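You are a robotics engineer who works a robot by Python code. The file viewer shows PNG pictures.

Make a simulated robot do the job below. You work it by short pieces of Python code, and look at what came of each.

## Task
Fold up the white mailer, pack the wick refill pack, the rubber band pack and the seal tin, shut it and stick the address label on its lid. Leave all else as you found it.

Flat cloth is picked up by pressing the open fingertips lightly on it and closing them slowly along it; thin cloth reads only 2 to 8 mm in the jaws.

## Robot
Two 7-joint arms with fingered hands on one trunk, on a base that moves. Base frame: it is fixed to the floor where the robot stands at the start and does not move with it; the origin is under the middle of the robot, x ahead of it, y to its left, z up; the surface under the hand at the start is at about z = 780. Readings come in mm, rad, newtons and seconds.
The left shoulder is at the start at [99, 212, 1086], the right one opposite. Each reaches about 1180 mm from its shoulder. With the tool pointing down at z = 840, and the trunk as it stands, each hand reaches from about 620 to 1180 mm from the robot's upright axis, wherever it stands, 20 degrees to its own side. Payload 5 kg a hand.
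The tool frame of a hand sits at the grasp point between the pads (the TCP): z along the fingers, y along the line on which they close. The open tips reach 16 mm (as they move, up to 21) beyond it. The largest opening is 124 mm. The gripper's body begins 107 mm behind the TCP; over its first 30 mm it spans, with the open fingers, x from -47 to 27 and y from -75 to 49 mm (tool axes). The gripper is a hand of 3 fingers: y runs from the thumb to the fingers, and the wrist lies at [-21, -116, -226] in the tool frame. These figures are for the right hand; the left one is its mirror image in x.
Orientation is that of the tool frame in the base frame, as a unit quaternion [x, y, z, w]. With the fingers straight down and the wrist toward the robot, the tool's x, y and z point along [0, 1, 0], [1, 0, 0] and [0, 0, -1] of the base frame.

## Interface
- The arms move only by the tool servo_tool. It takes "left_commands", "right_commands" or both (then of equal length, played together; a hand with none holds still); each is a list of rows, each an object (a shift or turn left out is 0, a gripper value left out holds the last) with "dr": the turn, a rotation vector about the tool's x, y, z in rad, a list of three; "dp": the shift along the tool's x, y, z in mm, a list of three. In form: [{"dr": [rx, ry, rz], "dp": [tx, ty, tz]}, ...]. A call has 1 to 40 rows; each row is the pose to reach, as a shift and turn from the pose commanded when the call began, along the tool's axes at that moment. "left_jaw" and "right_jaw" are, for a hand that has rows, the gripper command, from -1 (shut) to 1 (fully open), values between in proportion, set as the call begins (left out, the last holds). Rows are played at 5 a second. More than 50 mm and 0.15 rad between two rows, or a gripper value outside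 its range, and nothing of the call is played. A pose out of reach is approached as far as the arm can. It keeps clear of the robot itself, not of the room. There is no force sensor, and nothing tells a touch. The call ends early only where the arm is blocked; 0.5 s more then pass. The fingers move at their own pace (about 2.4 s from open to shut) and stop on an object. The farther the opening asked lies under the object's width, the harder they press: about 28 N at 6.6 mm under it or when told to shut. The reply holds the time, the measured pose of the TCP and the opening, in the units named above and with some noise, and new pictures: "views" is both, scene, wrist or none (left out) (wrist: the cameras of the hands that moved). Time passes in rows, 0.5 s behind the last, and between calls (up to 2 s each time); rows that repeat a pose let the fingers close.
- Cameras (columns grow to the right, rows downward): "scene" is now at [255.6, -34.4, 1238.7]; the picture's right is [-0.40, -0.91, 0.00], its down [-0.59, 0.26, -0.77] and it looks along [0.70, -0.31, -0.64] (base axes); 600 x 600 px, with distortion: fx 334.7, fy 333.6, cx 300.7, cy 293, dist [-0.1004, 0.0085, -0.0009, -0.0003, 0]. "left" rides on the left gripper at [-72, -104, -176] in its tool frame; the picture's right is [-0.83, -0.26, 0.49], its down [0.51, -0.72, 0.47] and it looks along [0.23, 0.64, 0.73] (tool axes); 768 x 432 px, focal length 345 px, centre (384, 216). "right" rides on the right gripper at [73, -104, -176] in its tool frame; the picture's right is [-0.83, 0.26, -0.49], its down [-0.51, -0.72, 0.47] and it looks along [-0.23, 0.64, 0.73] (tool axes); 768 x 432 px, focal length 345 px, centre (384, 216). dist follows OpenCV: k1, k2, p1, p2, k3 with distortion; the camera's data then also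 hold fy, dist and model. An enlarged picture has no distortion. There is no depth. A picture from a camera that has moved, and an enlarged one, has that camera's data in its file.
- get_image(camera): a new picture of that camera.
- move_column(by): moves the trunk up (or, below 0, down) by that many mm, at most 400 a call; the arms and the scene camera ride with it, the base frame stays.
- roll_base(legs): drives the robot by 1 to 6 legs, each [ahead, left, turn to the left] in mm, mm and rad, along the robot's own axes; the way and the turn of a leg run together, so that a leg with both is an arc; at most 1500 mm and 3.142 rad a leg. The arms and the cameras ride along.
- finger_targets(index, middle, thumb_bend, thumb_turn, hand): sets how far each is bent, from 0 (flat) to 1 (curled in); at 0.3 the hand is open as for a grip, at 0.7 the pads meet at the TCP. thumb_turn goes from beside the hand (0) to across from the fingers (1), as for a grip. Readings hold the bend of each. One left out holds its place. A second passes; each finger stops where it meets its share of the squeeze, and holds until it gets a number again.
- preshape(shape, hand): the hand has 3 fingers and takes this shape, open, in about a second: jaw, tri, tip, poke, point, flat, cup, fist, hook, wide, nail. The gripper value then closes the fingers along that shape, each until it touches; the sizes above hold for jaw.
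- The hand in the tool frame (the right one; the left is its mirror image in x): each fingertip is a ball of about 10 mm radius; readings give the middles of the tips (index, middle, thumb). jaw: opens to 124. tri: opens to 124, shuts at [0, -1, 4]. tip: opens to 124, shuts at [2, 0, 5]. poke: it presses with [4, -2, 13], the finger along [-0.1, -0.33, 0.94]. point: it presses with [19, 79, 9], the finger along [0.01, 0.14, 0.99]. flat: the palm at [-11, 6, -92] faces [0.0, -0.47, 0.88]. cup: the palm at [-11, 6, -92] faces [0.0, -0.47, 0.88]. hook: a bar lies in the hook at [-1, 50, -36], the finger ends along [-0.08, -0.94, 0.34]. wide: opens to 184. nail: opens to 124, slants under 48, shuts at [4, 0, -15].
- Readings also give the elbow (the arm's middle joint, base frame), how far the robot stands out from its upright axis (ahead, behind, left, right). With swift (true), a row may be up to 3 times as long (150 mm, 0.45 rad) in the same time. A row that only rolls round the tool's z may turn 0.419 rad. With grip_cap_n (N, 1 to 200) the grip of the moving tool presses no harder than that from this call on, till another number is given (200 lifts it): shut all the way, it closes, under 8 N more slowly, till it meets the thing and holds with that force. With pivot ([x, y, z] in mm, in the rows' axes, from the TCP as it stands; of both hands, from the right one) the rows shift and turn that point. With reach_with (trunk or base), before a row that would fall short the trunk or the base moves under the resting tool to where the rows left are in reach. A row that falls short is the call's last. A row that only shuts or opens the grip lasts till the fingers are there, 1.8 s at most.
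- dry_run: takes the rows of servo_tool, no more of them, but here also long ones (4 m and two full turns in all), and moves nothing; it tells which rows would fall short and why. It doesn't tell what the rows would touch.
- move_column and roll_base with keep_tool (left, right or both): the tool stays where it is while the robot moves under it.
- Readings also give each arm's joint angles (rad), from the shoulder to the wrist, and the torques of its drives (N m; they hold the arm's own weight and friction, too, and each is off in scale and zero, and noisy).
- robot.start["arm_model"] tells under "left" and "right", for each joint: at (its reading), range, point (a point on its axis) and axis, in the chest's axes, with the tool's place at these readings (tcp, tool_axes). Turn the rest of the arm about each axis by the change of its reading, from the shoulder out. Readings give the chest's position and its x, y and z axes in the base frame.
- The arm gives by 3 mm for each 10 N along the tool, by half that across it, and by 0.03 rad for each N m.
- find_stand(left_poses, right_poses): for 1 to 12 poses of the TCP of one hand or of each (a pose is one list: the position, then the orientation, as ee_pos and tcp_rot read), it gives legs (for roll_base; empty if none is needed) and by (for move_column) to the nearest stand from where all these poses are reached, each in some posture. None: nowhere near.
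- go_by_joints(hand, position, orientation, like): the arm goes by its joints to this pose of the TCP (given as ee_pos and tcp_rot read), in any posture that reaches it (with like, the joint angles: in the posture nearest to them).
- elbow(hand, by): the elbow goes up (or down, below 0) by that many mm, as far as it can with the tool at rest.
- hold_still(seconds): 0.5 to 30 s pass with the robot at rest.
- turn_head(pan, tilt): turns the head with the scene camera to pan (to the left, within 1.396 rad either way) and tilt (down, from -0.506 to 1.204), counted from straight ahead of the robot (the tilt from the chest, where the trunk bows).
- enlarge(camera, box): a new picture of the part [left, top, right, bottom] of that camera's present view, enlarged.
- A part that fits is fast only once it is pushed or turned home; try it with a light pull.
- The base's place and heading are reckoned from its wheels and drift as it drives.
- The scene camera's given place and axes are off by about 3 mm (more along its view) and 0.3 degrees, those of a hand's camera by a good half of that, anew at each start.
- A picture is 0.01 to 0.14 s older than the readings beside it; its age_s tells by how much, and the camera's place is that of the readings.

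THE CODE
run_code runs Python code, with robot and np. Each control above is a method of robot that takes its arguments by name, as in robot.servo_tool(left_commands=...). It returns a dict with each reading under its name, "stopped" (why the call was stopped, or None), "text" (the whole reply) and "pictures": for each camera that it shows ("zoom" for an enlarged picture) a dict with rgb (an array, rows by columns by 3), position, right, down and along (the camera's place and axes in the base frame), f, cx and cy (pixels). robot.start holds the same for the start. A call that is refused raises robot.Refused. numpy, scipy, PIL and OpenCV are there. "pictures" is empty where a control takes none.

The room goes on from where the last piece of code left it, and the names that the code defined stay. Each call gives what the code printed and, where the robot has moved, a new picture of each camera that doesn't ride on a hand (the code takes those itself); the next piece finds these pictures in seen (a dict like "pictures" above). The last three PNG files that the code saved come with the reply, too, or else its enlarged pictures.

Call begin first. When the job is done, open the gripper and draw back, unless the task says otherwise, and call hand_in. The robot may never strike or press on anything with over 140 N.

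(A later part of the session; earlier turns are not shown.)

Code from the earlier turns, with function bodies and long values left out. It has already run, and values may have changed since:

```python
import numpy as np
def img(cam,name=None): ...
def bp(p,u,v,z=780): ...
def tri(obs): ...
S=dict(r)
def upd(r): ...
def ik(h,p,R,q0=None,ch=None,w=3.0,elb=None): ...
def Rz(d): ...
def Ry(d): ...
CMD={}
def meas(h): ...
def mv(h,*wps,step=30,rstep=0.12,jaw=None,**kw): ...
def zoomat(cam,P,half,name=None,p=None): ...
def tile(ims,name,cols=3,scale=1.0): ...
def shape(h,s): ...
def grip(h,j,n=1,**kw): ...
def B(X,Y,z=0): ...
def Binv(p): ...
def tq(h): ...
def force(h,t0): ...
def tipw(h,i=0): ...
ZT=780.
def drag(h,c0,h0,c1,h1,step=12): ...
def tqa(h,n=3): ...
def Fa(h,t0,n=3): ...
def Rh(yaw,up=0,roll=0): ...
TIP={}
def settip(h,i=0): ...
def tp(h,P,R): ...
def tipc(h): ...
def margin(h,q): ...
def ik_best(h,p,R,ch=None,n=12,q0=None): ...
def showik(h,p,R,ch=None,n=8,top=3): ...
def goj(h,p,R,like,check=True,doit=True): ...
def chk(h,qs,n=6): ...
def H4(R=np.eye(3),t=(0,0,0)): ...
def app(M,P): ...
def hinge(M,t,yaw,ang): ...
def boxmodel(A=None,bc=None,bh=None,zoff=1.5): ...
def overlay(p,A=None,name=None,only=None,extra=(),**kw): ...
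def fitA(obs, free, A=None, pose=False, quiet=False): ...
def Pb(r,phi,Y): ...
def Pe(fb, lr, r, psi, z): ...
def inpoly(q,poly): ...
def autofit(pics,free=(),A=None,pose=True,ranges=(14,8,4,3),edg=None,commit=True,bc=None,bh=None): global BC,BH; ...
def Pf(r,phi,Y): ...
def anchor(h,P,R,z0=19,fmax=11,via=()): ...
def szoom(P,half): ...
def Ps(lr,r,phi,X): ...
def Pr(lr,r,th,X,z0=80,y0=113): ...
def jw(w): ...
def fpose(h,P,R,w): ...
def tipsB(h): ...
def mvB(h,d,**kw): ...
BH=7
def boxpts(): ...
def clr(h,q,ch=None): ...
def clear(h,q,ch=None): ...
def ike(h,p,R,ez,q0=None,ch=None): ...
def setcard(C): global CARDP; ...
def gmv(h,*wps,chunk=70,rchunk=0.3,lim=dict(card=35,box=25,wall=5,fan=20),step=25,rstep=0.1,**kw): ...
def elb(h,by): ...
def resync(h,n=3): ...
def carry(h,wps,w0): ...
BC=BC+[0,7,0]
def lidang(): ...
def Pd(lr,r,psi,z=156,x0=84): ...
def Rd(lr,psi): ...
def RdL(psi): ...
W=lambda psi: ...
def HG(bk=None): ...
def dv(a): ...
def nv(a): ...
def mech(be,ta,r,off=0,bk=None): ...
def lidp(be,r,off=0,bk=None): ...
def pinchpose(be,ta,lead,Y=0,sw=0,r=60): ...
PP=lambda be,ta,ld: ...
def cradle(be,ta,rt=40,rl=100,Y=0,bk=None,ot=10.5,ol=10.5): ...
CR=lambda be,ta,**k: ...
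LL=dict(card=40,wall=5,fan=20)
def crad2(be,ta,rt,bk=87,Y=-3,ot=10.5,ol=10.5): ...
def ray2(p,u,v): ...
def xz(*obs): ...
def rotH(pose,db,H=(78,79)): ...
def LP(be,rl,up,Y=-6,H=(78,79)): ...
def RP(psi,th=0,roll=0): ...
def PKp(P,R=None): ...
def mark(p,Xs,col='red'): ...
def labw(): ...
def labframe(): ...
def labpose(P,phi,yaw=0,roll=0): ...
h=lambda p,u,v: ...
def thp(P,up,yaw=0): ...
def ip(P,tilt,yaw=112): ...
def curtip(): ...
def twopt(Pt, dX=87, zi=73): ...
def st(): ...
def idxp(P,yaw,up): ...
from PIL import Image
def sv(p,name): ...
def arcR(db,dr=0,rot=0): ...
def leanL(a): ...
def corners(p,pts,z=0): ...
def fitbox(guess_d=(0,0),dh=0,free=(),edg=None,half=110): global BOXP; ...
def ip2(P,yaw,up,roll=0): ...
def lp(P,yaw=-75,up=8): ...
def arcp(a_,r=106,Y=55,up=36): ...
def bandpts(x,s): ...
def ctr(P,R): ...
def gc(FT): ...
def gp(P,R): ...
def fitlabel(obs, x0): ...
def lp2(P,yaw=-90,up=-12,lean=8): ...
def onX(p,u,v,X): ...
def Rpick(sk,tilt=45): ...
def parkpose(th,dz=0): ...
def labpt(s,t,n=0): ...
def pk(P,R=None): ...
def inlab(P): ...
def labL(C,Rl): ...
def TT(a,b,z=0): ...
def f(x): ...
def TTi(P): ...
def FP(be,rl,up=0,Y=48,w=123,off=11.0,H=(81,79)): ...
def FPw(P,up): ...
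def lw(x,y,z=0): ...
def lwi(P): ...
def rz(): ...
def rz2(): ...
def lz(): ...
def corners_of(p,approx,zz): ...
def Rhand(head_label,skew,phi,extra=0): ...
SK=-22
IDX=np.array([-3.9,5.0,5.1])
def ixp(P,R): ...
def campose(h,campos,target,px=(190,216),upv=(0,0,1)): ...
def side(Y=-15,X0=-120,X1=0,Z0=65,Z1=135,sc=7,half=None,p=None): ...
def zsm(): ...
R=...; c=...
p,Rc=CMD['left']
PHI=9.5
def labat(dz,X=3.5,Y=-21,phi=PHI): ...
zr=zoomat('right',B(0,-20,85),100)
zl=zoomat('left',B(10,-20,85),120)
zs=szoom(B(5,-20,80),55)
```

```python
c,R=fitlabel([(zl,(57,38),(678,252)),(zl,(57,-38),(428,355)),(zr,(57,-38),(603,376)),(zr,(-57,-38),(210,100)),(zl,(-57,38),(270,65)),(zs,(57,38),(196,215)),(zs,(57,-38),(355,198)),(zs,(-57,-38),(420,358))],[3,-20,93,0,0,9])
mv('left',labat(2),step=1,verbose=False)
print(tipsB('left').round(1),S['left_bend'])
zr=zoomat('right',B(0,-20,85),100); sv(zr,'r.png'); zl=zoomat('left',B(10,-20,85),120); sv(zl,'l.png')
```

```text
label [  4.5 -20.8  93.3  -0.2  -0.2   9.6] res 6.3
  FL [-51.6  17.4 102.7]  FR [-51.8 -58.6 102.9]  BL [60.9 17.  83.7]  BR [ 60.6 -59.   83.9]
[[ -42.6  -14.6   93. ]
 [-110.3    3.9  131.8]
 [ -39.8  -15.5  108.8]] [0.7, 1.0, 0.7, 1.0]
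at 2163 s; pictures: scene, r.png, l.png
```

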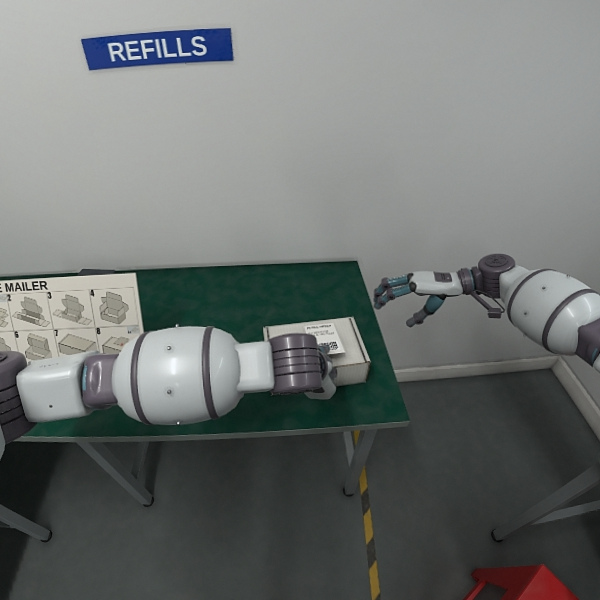

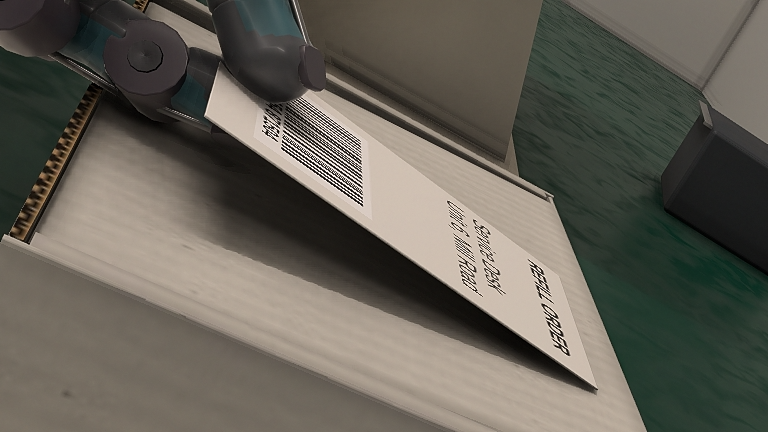

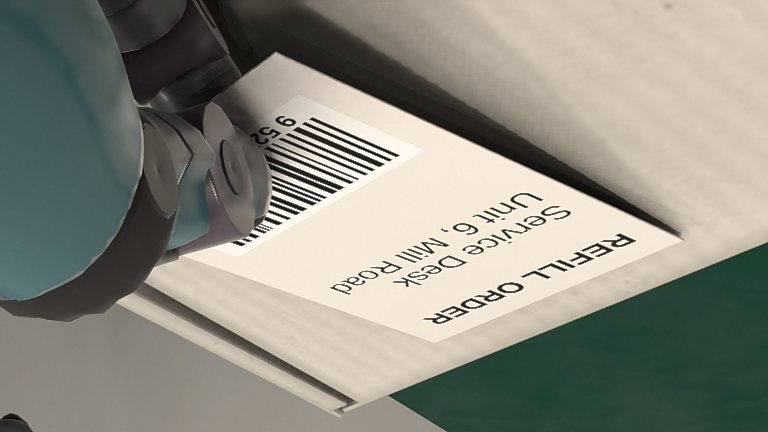

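```python
def both():
    a=zoomat('right',B(0,-20,85),100); b=zoomat('left',B(10,-20,85),120); return [Image.fromarray(a['rgb']),Image.fromarray(b['rgb'])]
upd(robot.finger_targets(thumb_bend=0.66,hand='left')); upd(robot.hold_still(seconds=0.5)); print(S['left_bend'],tipsB('left').round(1)); ims=both()
upd(robot.finger_targets(thumb_bend=0.58,hand='left')); upd(robot.hold_still(seconds=1)); print(S['left_bend'],tipsB('left').round(1)); ims+=both()
tile(ims,'t.png',2,0.75)
```

```text
[0.7, 1.0, 0.66, 1.0] [[ -42.6  -14.7   93.5]
 [-110.3    3.8  132. ]
 [ -36.3  -13.1  117.3]]
[0.7, 1.0, 0.6, 1.0] [[ -42.6  -14.7   93.5]
 [-110.3    3.8  132. ]
 [ -30.3  -13.3  131. ]]
at 2167 s; pictures: scene, t.png
```

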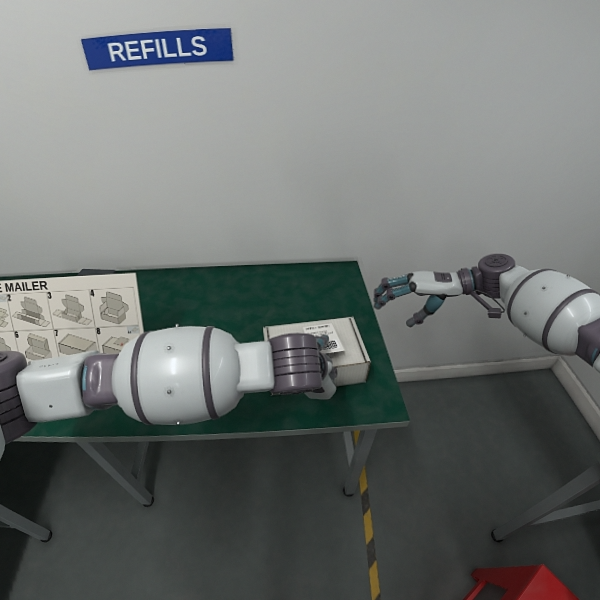

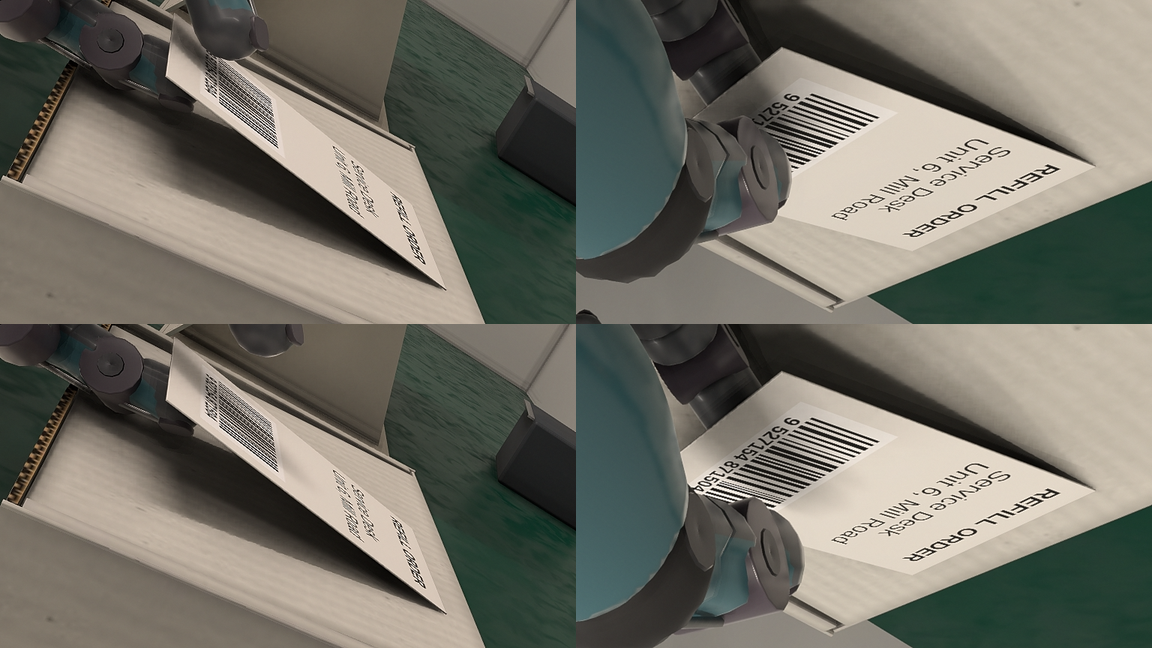

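```python
def faredge():
    z=szoom(B(50,-20,79),30); return z
z0=faredge()
mvB('left',[-1,0,-3.5],step=0.7,verbose=False); print(tipsB('left')[0].round(1))
mvB('left',[-5,0,0],step=0.7,verbose=False); print(tipsB('left')[0].round(1)); ims=both(); z1=faredge()
mvB('left',[-4,0,-0.3],step=0.7,verbose=False); print(tipsB('left')[0].round(1)); ims+=both(); z2=faredge()
tile(ims,'t.png',2,0.75); tile([Image.fromarray(z['rgb']) for z in (z0,z1,z2)],'u.png',3,0.65)
```

```text
[-43.4 -13.4  92.1]
[-49.2 -13.6  93.2]
[-52.6 -14.1  93.6]
at 2172 s; pictures: scene, t.png, u.png
```

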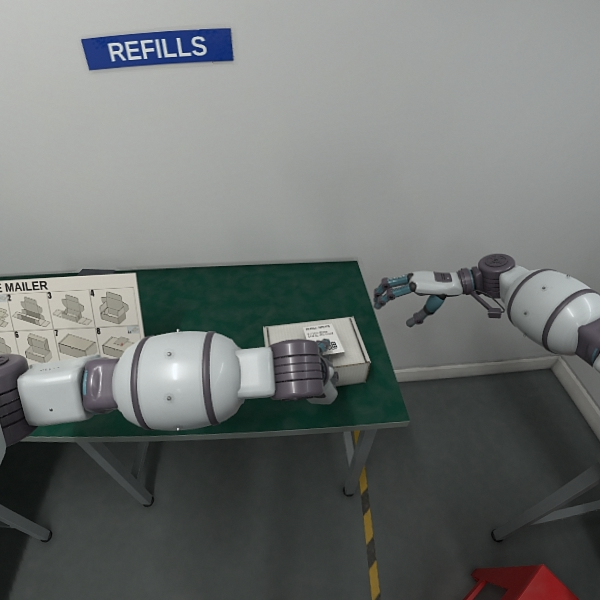

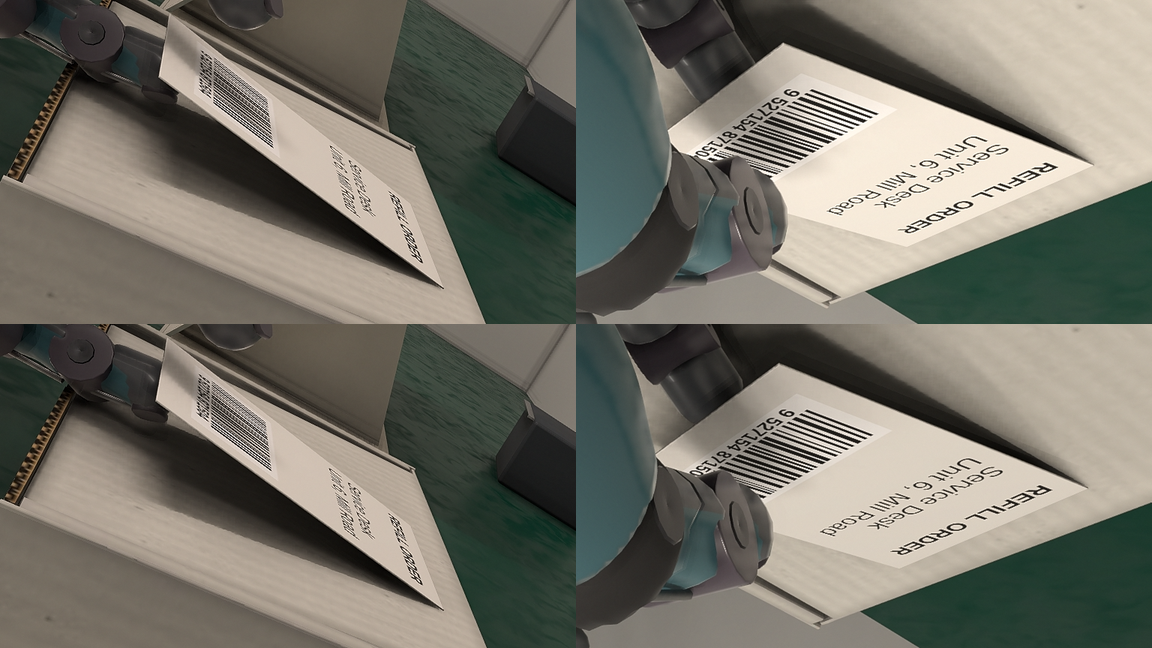

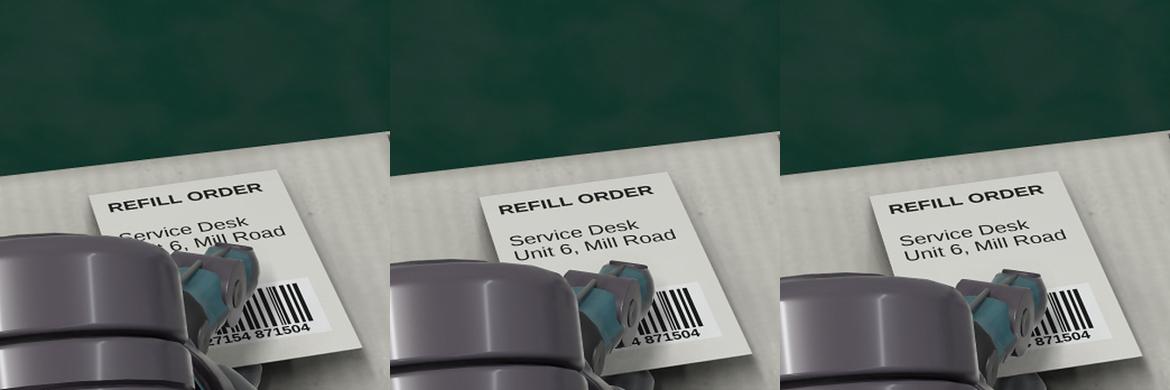

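```python
print(S['left_fingertips'],S['left_bend'],(meas('left')[0]-CMD['left'][0]).round(1))
upd(robot.hold_still(seconds=1)); print(S['left_fingertips'],S['left_bend'],tipsB('left')[0].round(1))
side(Y=-14,X0=-115,X1=-15,Z0=62,Z1=125,sc=8).save('s.png')
```

```text
[[-4.5, 4.7, 3.8], [13.0, -3.1, -72.3], [2.0, -31.1, 3.8]] [0.71, 1.0, 0.6, 1.0] [ 0.  -1.4  0.9]
[[-4.5, 4.7, 3.8], [13.0, -3.1, -72.3], [2.0, -31.1, 3.8]] [0.71, 1.0, 0.6, 1.0] [-52.6 -14.2  93.6]
at 2173 s; pictures: scene, s.png
```

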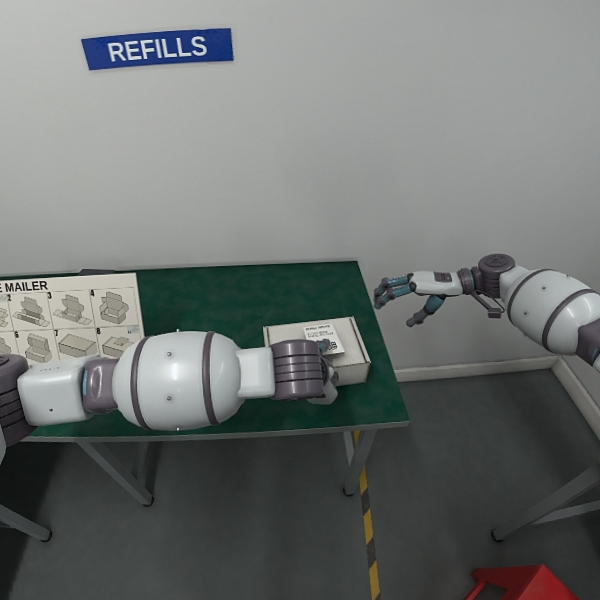

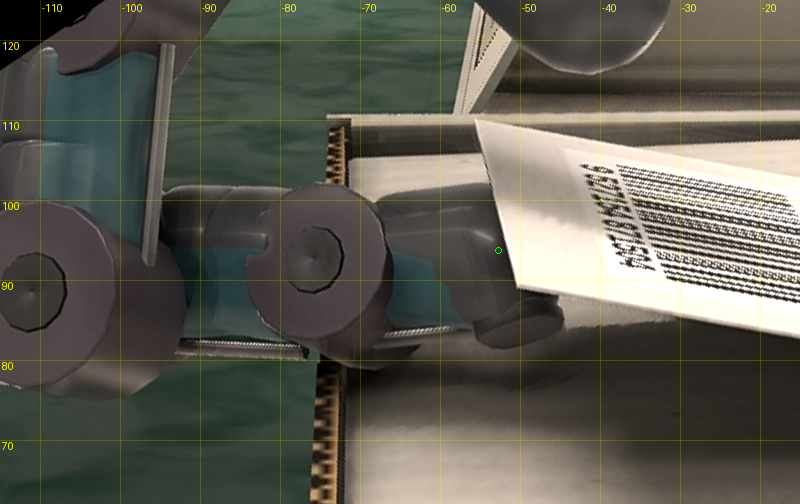

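```python
mvB('left',[-3,0,0.5],step=0.7,verbose=False)
IDX2=np.array([-4.5,4.7,3.8]); p,R=CMD['left']; tipc=p+R@IDX2
def pit(a,d=(0,0,0)): R2=Rz(BH)@Ry(a)@Rz(-BH)@R; return (tipc+Rz(BH)@np.array(d,float)-R2@IDX2,R2)
mv('left',*[pit(a) for a in np.arange(1,21,1.0)],step=5,rstep=0.03,verbose=False); upd(robot.hold_still(seconds=0.5))
print(tipsB('left')[0].round(1),S['left_fingertips'])
s1=side(Y=-14,X0=-115,X1=-15,Z0=62,Z1=115,sc=8)
t0L=tqa('left')
mv('left',pit(20,(0,0,-3)),step=0.7,verbose=False); print(tipsB('left')[0].round(1),force('left',t0L).round(1))
s2=side(Y=-14,X0=-115,X1=-15,Z0=62,Z1=115,sc=8); tile([s1,s2],'s.png',1,1)
```

```text
[-56.7 -15.2  91.6] [[-4.0, 7.2, 4.7], [13.0, -3.1, -72.3], [2.0, -31.1, 3.8]]
[-56.3 -14.9  88.8] [ 0.3 -0.2 -0.4]
at 2181 s; pictures: scene, s.png
```

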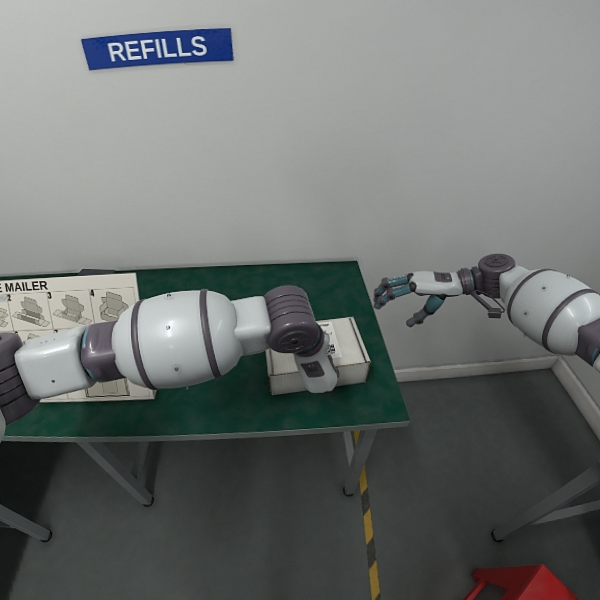

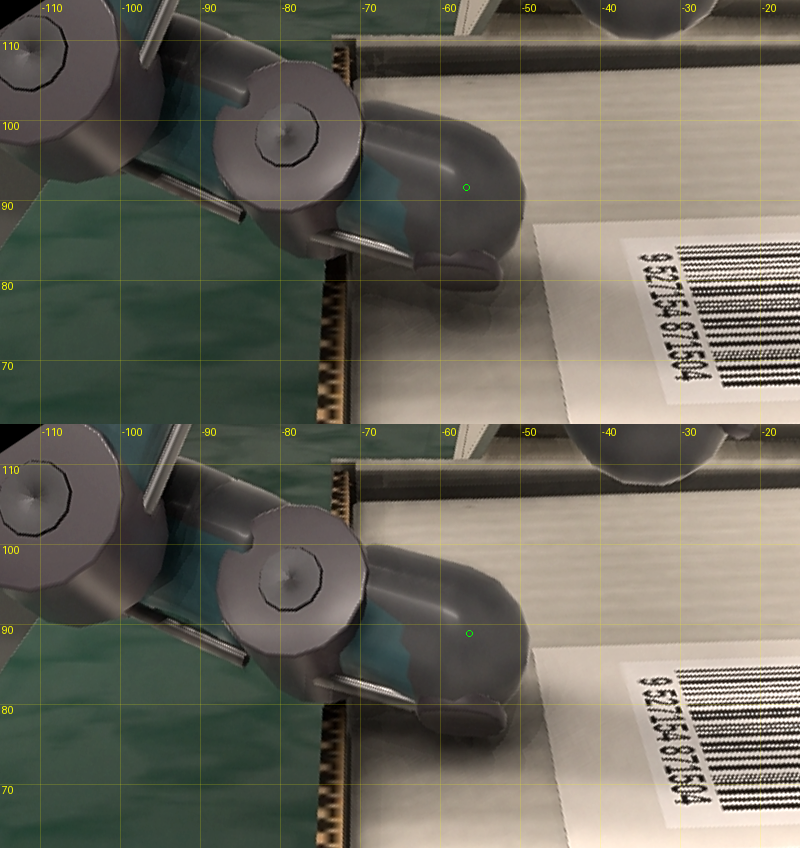

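```python
mvB('left',[-8,0,6],step=2,verbose=False); mvB('left',[-30,0,50],step=10,verbose=False)
gmv('left',ixp(B(-120,120,200),Rhand(BH,SK-10,45)),lim=LL)
zs=szoom(B(0,0,70),65); sv(zs,'z.png'); zr=zoomat('right',B(10,-30,78),95); sv(zr,'r.png')
autofit([szoom(B(0,0,60),80)],free=[],edg={'front':[0,2,3],'sL':[0,1,2,3],'sR':[1],'lid':[0,2,3]},ranges=(6,4,3),pose=True)
```

```text
left pos [ 514.6 -560.4  989.6] err [-0.8  2.2  1.5] rerr [ 0. -5.  3.] w 23.9 clr card 208 cam, box 167 fing, fan 774 fing, wall 533 thumb, table 203 fing q [1.46, 0.93, -1.25, 2.18, 1.54, -1.18, -2.05]
elbow [249.0, -68.2, 1176.6]
fit {} [ 658.4 -652.6   13. ] n 175 med 0.69
at 2186 s; pictures: scene, z.png, r.png
```

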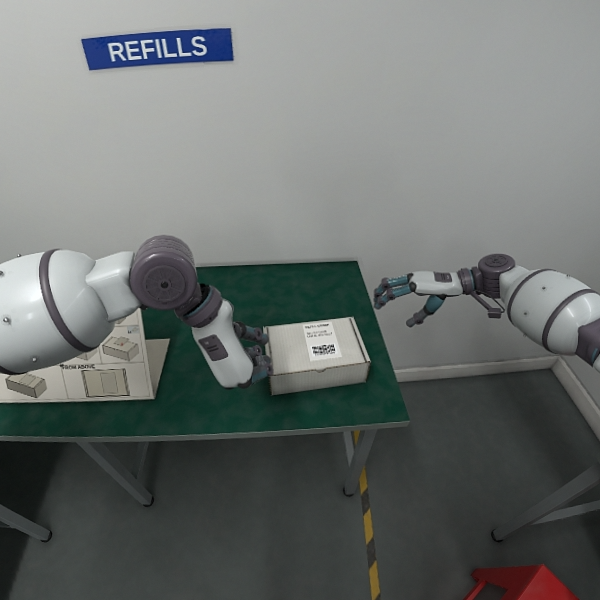

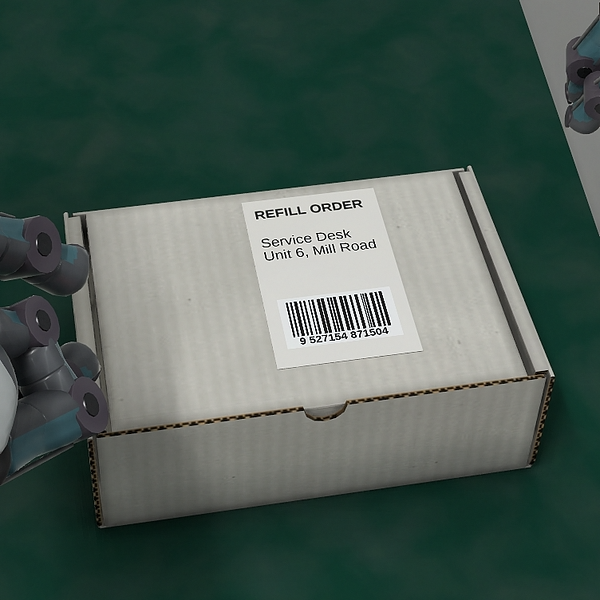

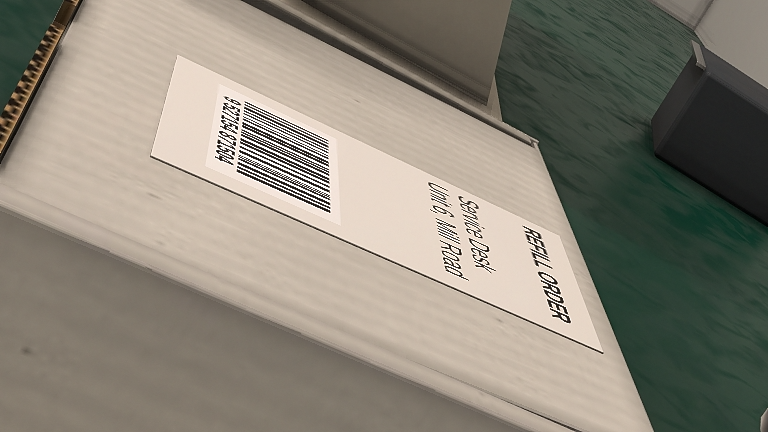

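```python
import inspect
print(BC,BH,TIP,LL)
st()
```

```text
[ 658.4 -652.6    0. ] 12.984986387196043 {'left': array([-18.7,  79. ,  -0.8]), 'right': array([18.7, 77.6,  0. ])} {'card': 40, 'wall': 5, 'fan': 20}
[  61.9 -171.5  125.9] [ 6.6  6.2 -7.6] [[-122.0, 122.0, 201.0], [-92.0, 123.0, 224.0]] [-0.3 -1.5  3.3]
at 2186 s; pictures: none, as the robot has not moved
```

```python
z=szoom(B(0,0,70),130); sv(z,'a.png')
p=img('right','b.png')
p2=img('scene','c.png')
print(S['right_joint angles'] , CMD['right'][0])
```

```text
[1.353, 0.777, -1.189, 1.035, 2.515, -1.161, -1.677] [ 759.6 -852.6  880.9]
at 2186 s; pictures: a.png, b.png, c.png
```

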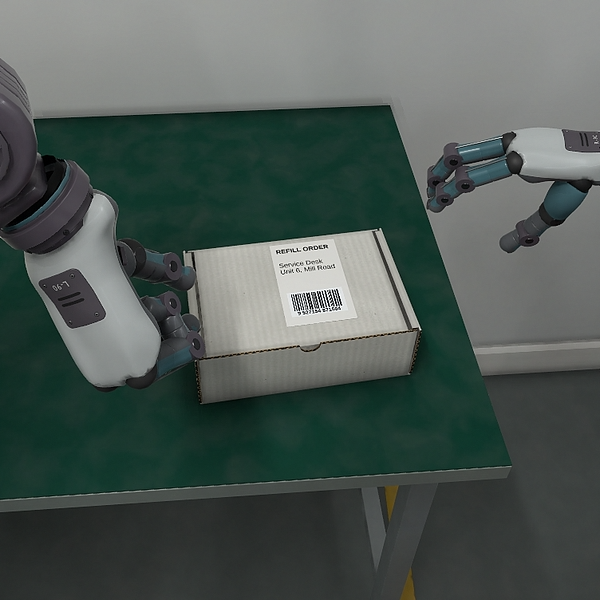

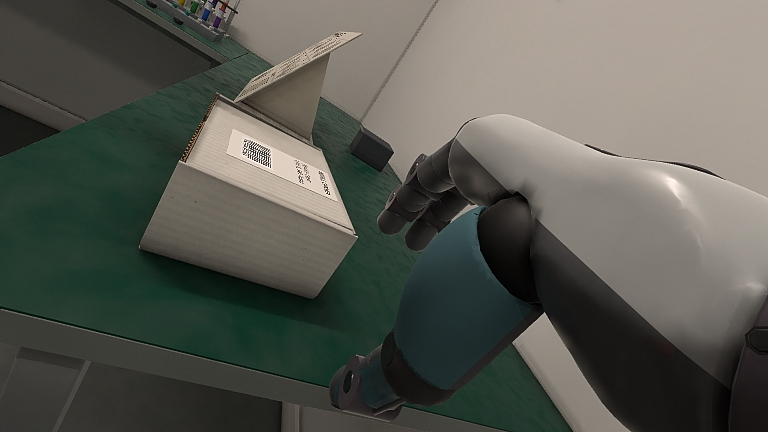

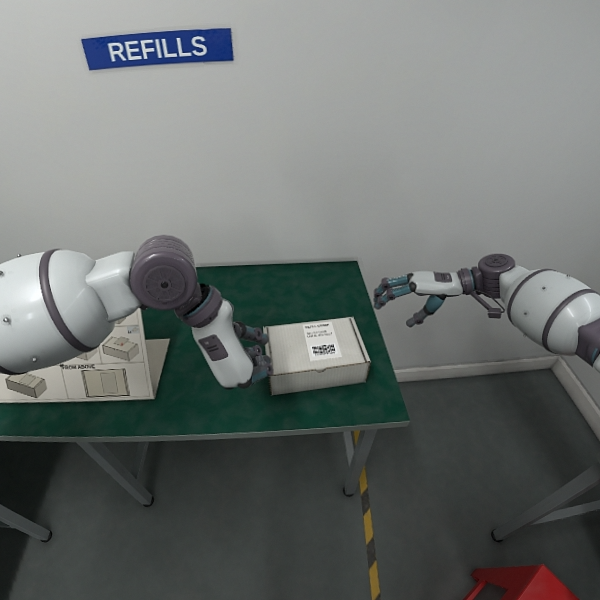

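```python
print(S['left_joint angles'], CMD['left'][0])
goj('left',[540,-480,1100],Rh(BH-70,8),[1.9,1.05,-1.7,2.15,1.4,-0.8,0.0],doit=False)
```

```text
[1.456, 0.927, -1.25, 2.176, 1.541, -1.18, -2.047] [ 515.4 -562.6  988.1]
target [1.95, 1.15, -1.6, 2.15, 1.64, -0.77, -0.09] 0.0
0.0 [ 515.8 -561.4  989.9] card 208 cam, box 167 fing, fan 774 fing, wall 533 thumb, table 203 fing
0.17 [ 524.7 -538.2 1001.7] card 224 cam, box 178 fing, fan 774 fing, wall 525 thumb, table 225 fing
0.33 [ 529.6 -518.  1015.5] card 232 thumb, box 191 fing, fan 776 fing, wall 523 thumb, table 249 fing
0.5 [ 531.8 -502.1 1031.6] card 224 thumb, box 208 fing, fan 783 fing, wall 519 wrist, table 276 fing
0.67 [ 533.2 -490.8 1050.6] card 223 thumb, box 230 fing, fan 796 fing, wall 512 wrist, table 304 fing
0.83 [ 535.5 -483.9 1073.2] card 229 thumb, box 258 fing, fan 816 fing, wall 502 palm, table 326 thumb
1.0 [ 540. -480. 1100.] card 238 thumb, box 289 fing, fan 843 fing, wall 480 fing, table 349 thumb
at 2186 s; pictures: none, as the robot has not moved
```

```python
goj('left',[540,-480,1100],Rh(BH-70,8),[1.9,1.05,-1.7,2.15,1.4,-0.8,0.0],check=False)
p=img('scene','c.png')
print(p['position'])
```

```text
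target [1.95, 1.15, -1.6, 2.15, 1.64, -0.77, -0.09] 0.0
None
left pos [ 538.9 -479.8 1100. ] err [-1.1  0.2  0. ] rerr [-1.  2.  4.] w 23.9 clr card 238 thumb, box 289 fing, fan 843 fing, wall 480 fing, table 349 thumb q [1.85, 1.15, -1.5, 2.14, 1.62, -0.81, -0.09]
[ 133.6 -651.1 1479.1]
at 2190 s; pictures: scene, c.png
```

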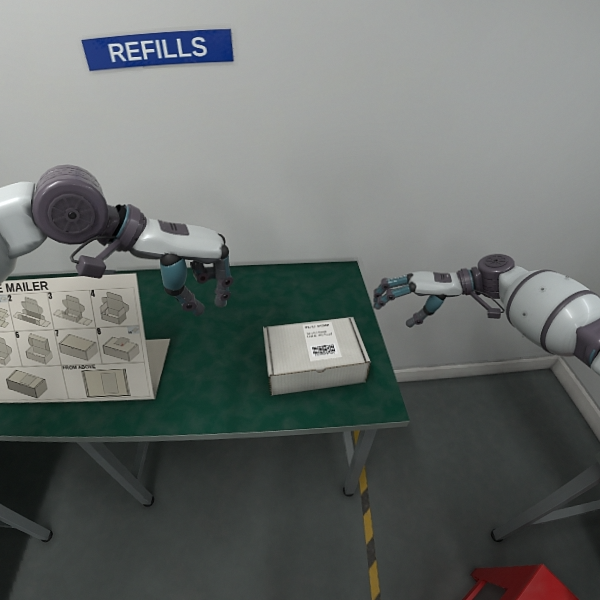

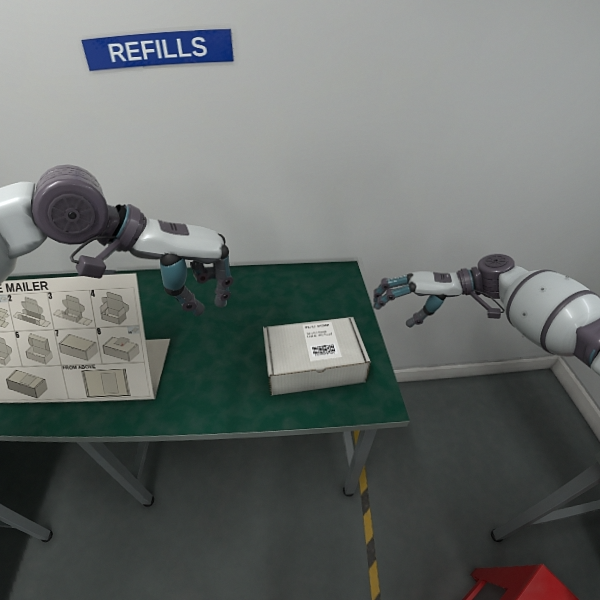

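```python
r=robot.enlarge(camera='scene',box=[0,265,160,425]); sv(r['pictures']['zoom'],'a.png')
z=szoom(B(0,0,70),65); sv(z,'b.png')
```

```text
at 2190 s; pictures: a.png, b.png
```

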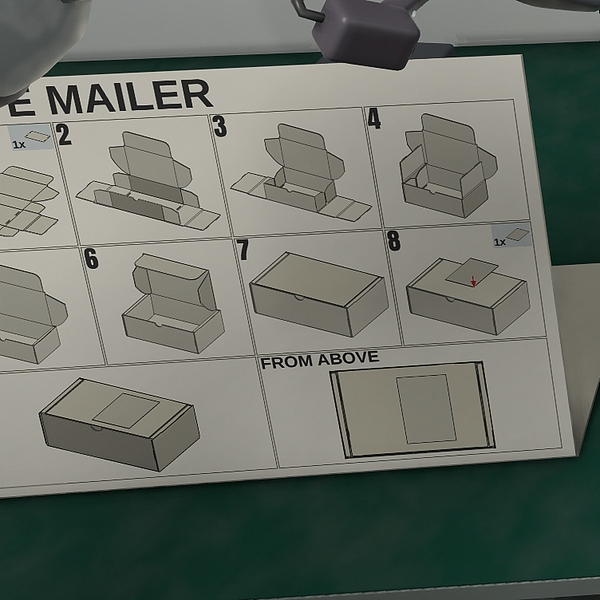

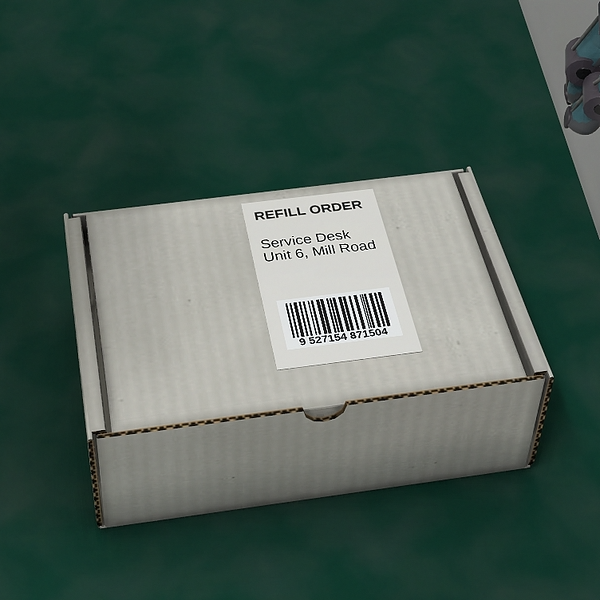

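```python
gmv('right',(CMD['right'][0]+[0,0,70],CMD['right'][1]),lim=LL)
grip('right',1.0,3,grip_cap_n=200)
shape('right','point'); upd(robot.hold_still(seconds=1.0))
w=ip(B(72,-21,135),5,90)
q,e=ik('right',*w,w=1); print(np.round(q,2),e,clear('right',q))
print(tipsB('right'))
```

```text
right pos [ 762.5 -855.4  952.2] err [ 2.9 -2.8  1.3] rerr [ 1. -6. -5.] w 89.7 clr card 574 fing, box 173 fing, fan 127 upper, wall 329 palm, table 170 thumb q [1.4, 0.83, -1.17, 1.14, 2.49, -1.15, -1.56]
elbow [342.4, -1180.9, 1150.8]
[ 1.6  0.6 -1.5  1.2  2.  -1.1 -1.3] 0.003420354437802064 card 405 fing, box 97 fing, fan 244 upper, wall 279 wrist, table 174 thumb
[[  56.3 -152.3  214.1]
 [  56.4 -266.9  227.2]
 [  38.4 -200.7  219.6]]
at 2200 s; pictures: scene
```

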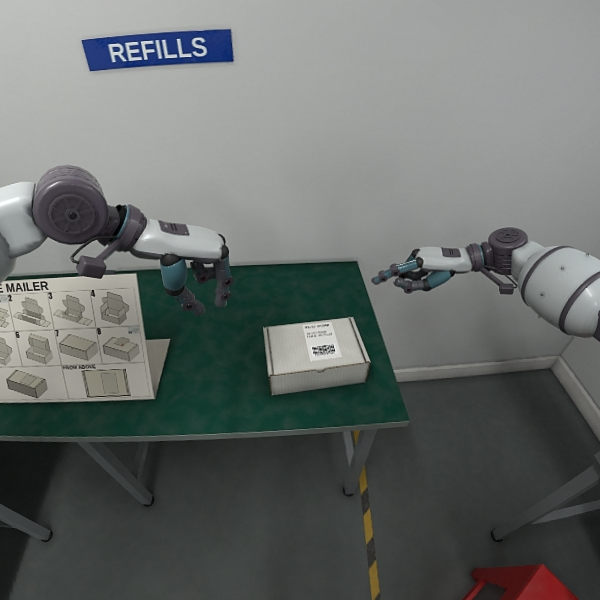

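```python
gmv('right',ip(B(65,-60,190),5,90),ip(B(72,-21,122),5,90),lim=LL)
print(tipsB('right'))
z=szoom(B(20,-20,80),65); sv(z,'a.png')
p=img('right','b.png')
p=img('left','c.png')
```

```text
right pos [ 771.5 -729.2  904.7] err [ 2.6 -0.9  1.1] rerr [ 6.  5. -2.] w 0.1 clr card 408 fing, box 87 fing, fan 246 upper, wall 275 wrist, table 162 thumb q [1.65, 0.59, -1.47, 1.17, 2.0, -1.14, -1.35]
elbow [430.4, -1080.5, 1201.6]
[[  73.9  -22.   124.1]
 [ 101.5 -108.4  195.4]
 [  68.2  -62.9  155.6]]
at 2204 s; pictures: scene, a.png, b.png, c.png
```

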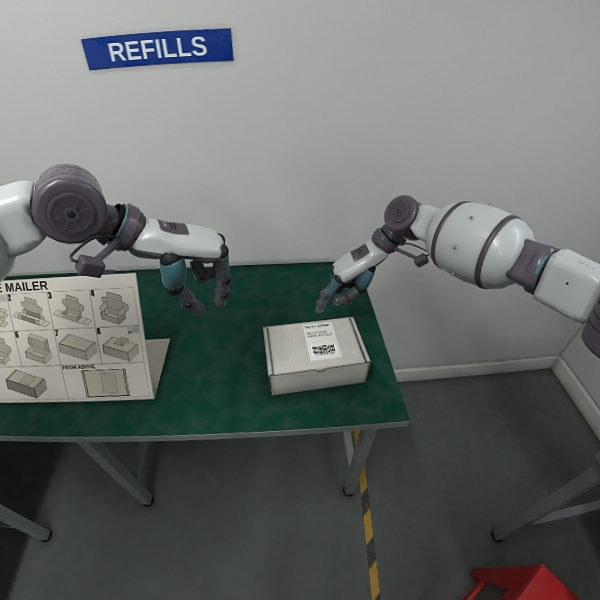

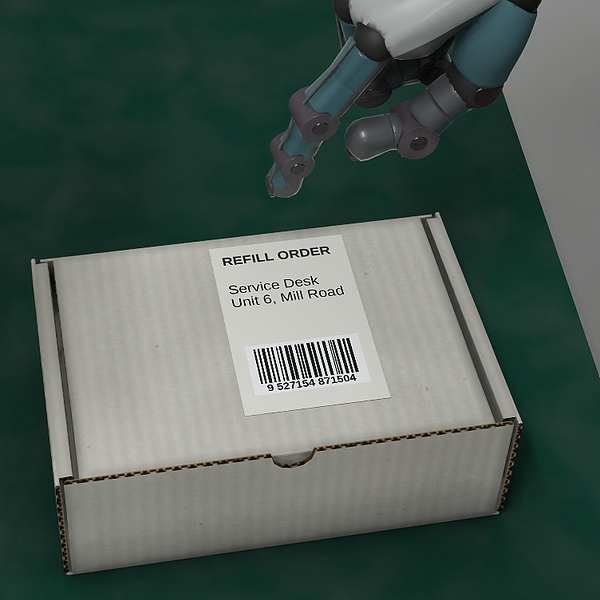

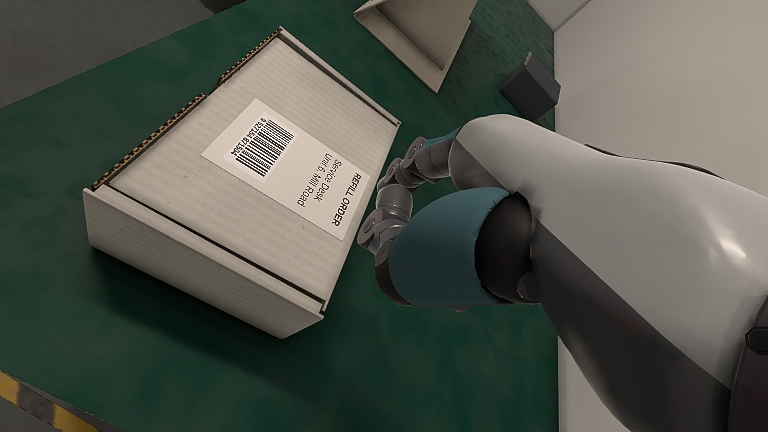

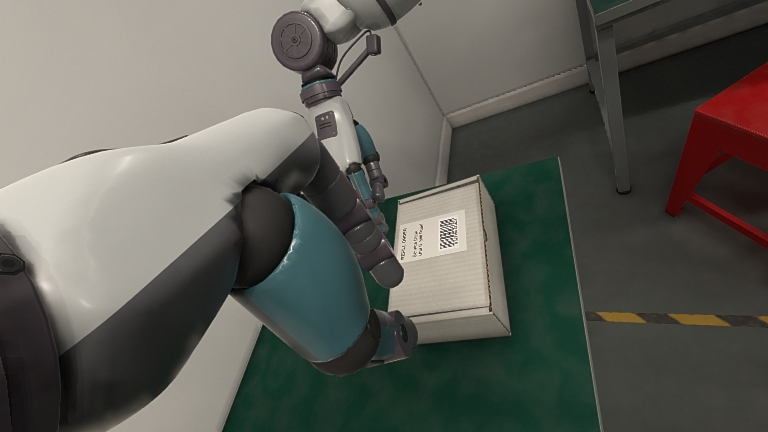

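```python
mv('right',ip(B(70,-20,95),5,90),step=10,verbose=False)
t0=tqa('right',4)
print(tipsB('right')[0])
for k in range(9):
    mv('right',CMD['right'][0]+[0,0,-1.0],verbose=False)
    F=force('right',t0); T=tipsB('right')[0]
    print(T,F, S.get('right_finger bends',None))
    if F[2]>1.6 or T[2]<88.3: break
z=szoom(B(55,-20,80),35); sv(z,'a.png')
p=img('right','b.png')
zl=zoomat('left',B(60,-20,80),50); sv(zl,'c.png')
print([k for k in S.keys()])
```

```text
[ 71.6 -21.4  98.3]
[ 71.  -21.4  97.4] [-0.7  0.6 -0.6] None
[ 73.2 -22.9  94.6] [-0.8 -0.5  0.7] None
[ 71.2 -22.6  94.8] [ 0.2  0.9 -0.4] None
[ 71.2 -21.8  92.4] [ 0.4 -0.2  0.8] None
[ 71.3 -21.7  91.5] [ 0.1 -0.2  1.5] None
[ 70.6 -21.1  90.1] [-0.1  0.1 -0.4] None
[ 71.  -22.8  89.8] [0.5 0.1 0.7] None
[ 71.  -22.7  89.3] [-0.1 -0.3  1.2] None
[ 72.  -20.8  89. ] [0.4 0.1 2.6] None
['stopped', 'text', 't', 'left_ee_pos', 'left_tcp_rot', 'left_gripper_width', 'left_shape', 'left_bend', 'left_fingertips', 'left_joint angles', 'left_joint torques', 'left_elbow', 'right_ee_pos', 'right_tcp_rot', 'right_gripper_width', 'right_shape', 'right_bend', 'right_fingertips', 'right_joint angles', 'right_joint torques', 'right_elbow', 'trunk travel left (down, up)', 'robot x, y, heading', 'stands out', 'chest position', 'chest axes', 'head pan, tilt', 'pictures', "right joints allow a turn about the tool's z of", "left joints allow a turn about the tool's z of"]
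at 2210 s; pictures: scene, a.png, b.png, c.png
```

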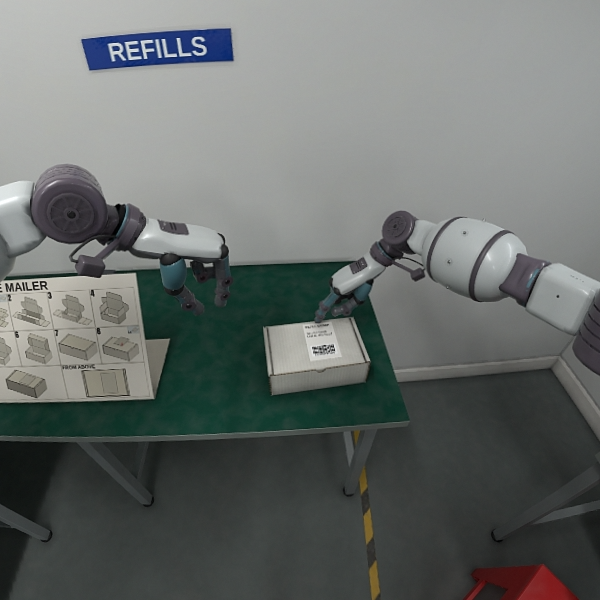

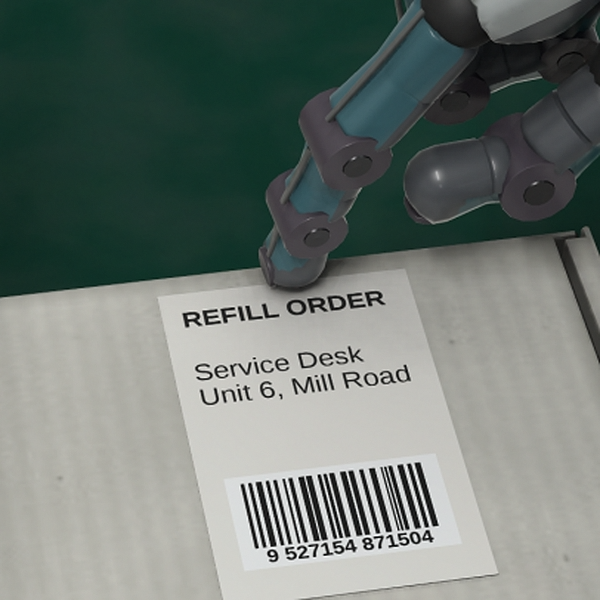

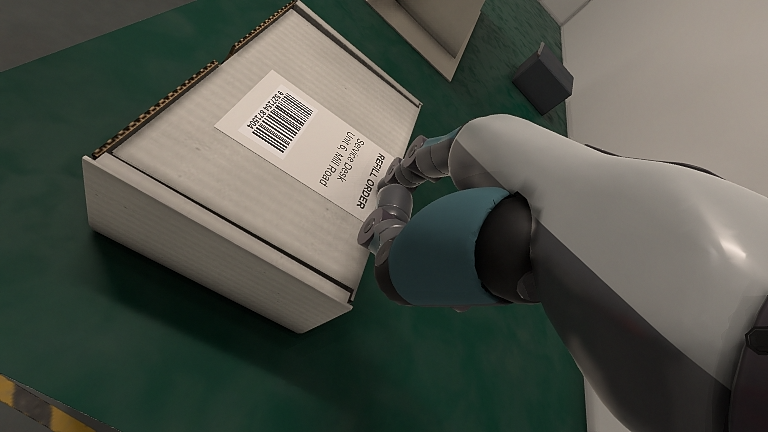

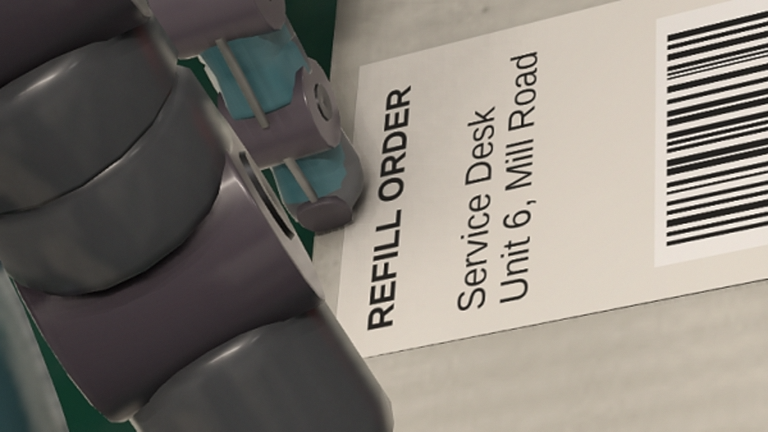

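```python
print(force('right',t0),S['right_bend'])
for k in range(3):
    mvB('right',[-2,0,0.1],verbose=False); print(tipsB('right')[0],force('right',t0))
z=szoom(B(0,0,70),65); sv(z,'a.png')
zl=zoomat('left',B(60,-20,80),50); sv(zl,'c.png')
```

```text
[0.4 0.1 2.6] [0.28, 1.0, 1.0, 0.87]
[ 72.3 -22.5  90. ] [ 1.  -0.1  3.2]
[ 70.7 -20.   90.3] [ 0.7 -0.2  4.9]
[ 67.2 -21.4  87.8] [1.1 1.  4.3]
at 2212 s; pictures: scene, a.png, c.png
```

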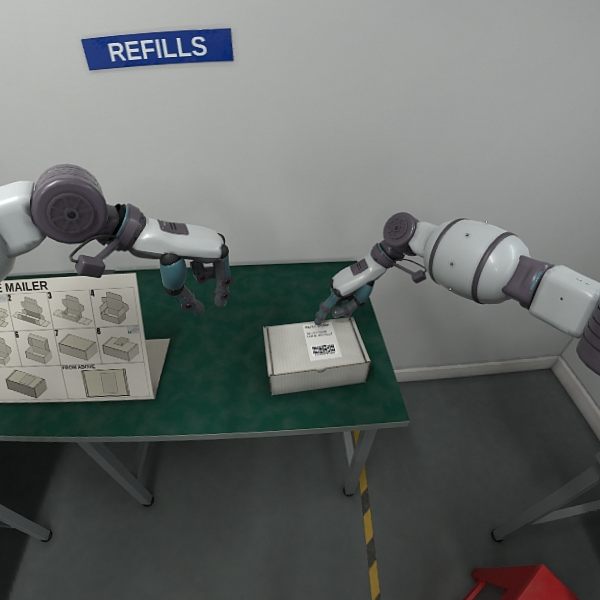

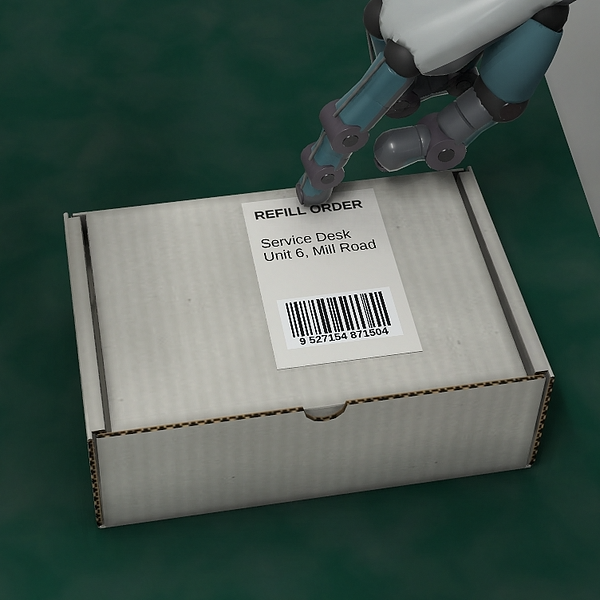

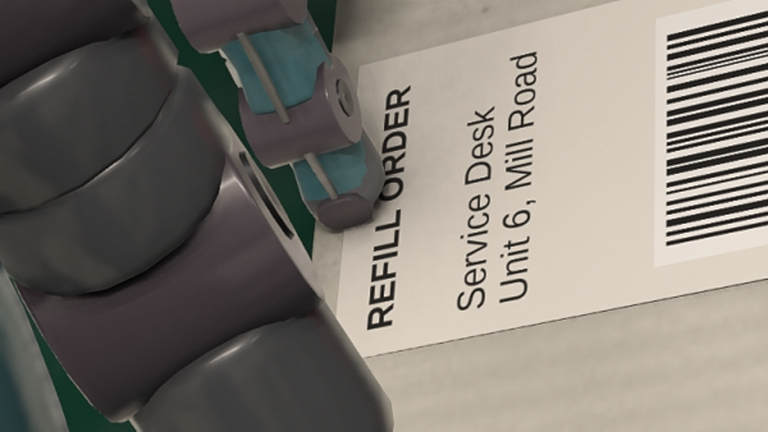

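```python
mvB('right',[0,0,6],verbose=False); mvB('right',[6.5,0,0],verbose=False)
mvB('right',[0,0,-2],verbose=False)
t0=tqa('right',4)
print('cmd tip',Binv(CMD['right'][0]+CMD['right'][1]@TIP['right']))
for k in range(9):
    mv('right',CMD['right'][0]+[0,0,-1.0],verbose=False)
    F=force('right',t0); T=tipsB('right')[0]
    print(Binv(CMD['right'][0]+CMD['right'][1]@TIP['right']),T,F,S['right_bend'])
    if F[2]>3.5: break
z=szoom(B(60,-20,80),22); sv(z,'a.png')
zl=zoomat('left',B(60,-20,80),50); sv(zl,'c.png')
```

```text
cmd tip [ 70.5 -20.   90.3]
[ 70.5 -20.   89.3] [ 71.8 -21.4  90.2] [ 0.   0.6 -0.6] [0.28, 1.0, 1.0, 0.87]
[ 70.5 -20.   88.3] [ 72.3 -21.9  89.1] [0.2 0.6 0.4] [0.28, 1.0, 1.0, 0.87]
[ 70.5 -20.   87.3] [ 72.3 -22.   88.7] [0.2 0.1 2.1] [0.28, 1.0, 1.0, 0.87]
[ 70.5 -20.   86.3] [ 71.8 -21.3  89.3] [-0.2  0.5  2.1] [0.28, 1.0, 1.0, 0.87]
[ 70.5 -20.   85.3] [ 72.2 -21.5  88.8] [ 0.  -0.7  4.3] [0.28, 1.0, 1.0, 0.87]
at 2217 s; pictures: scene, a.png, c.png
```

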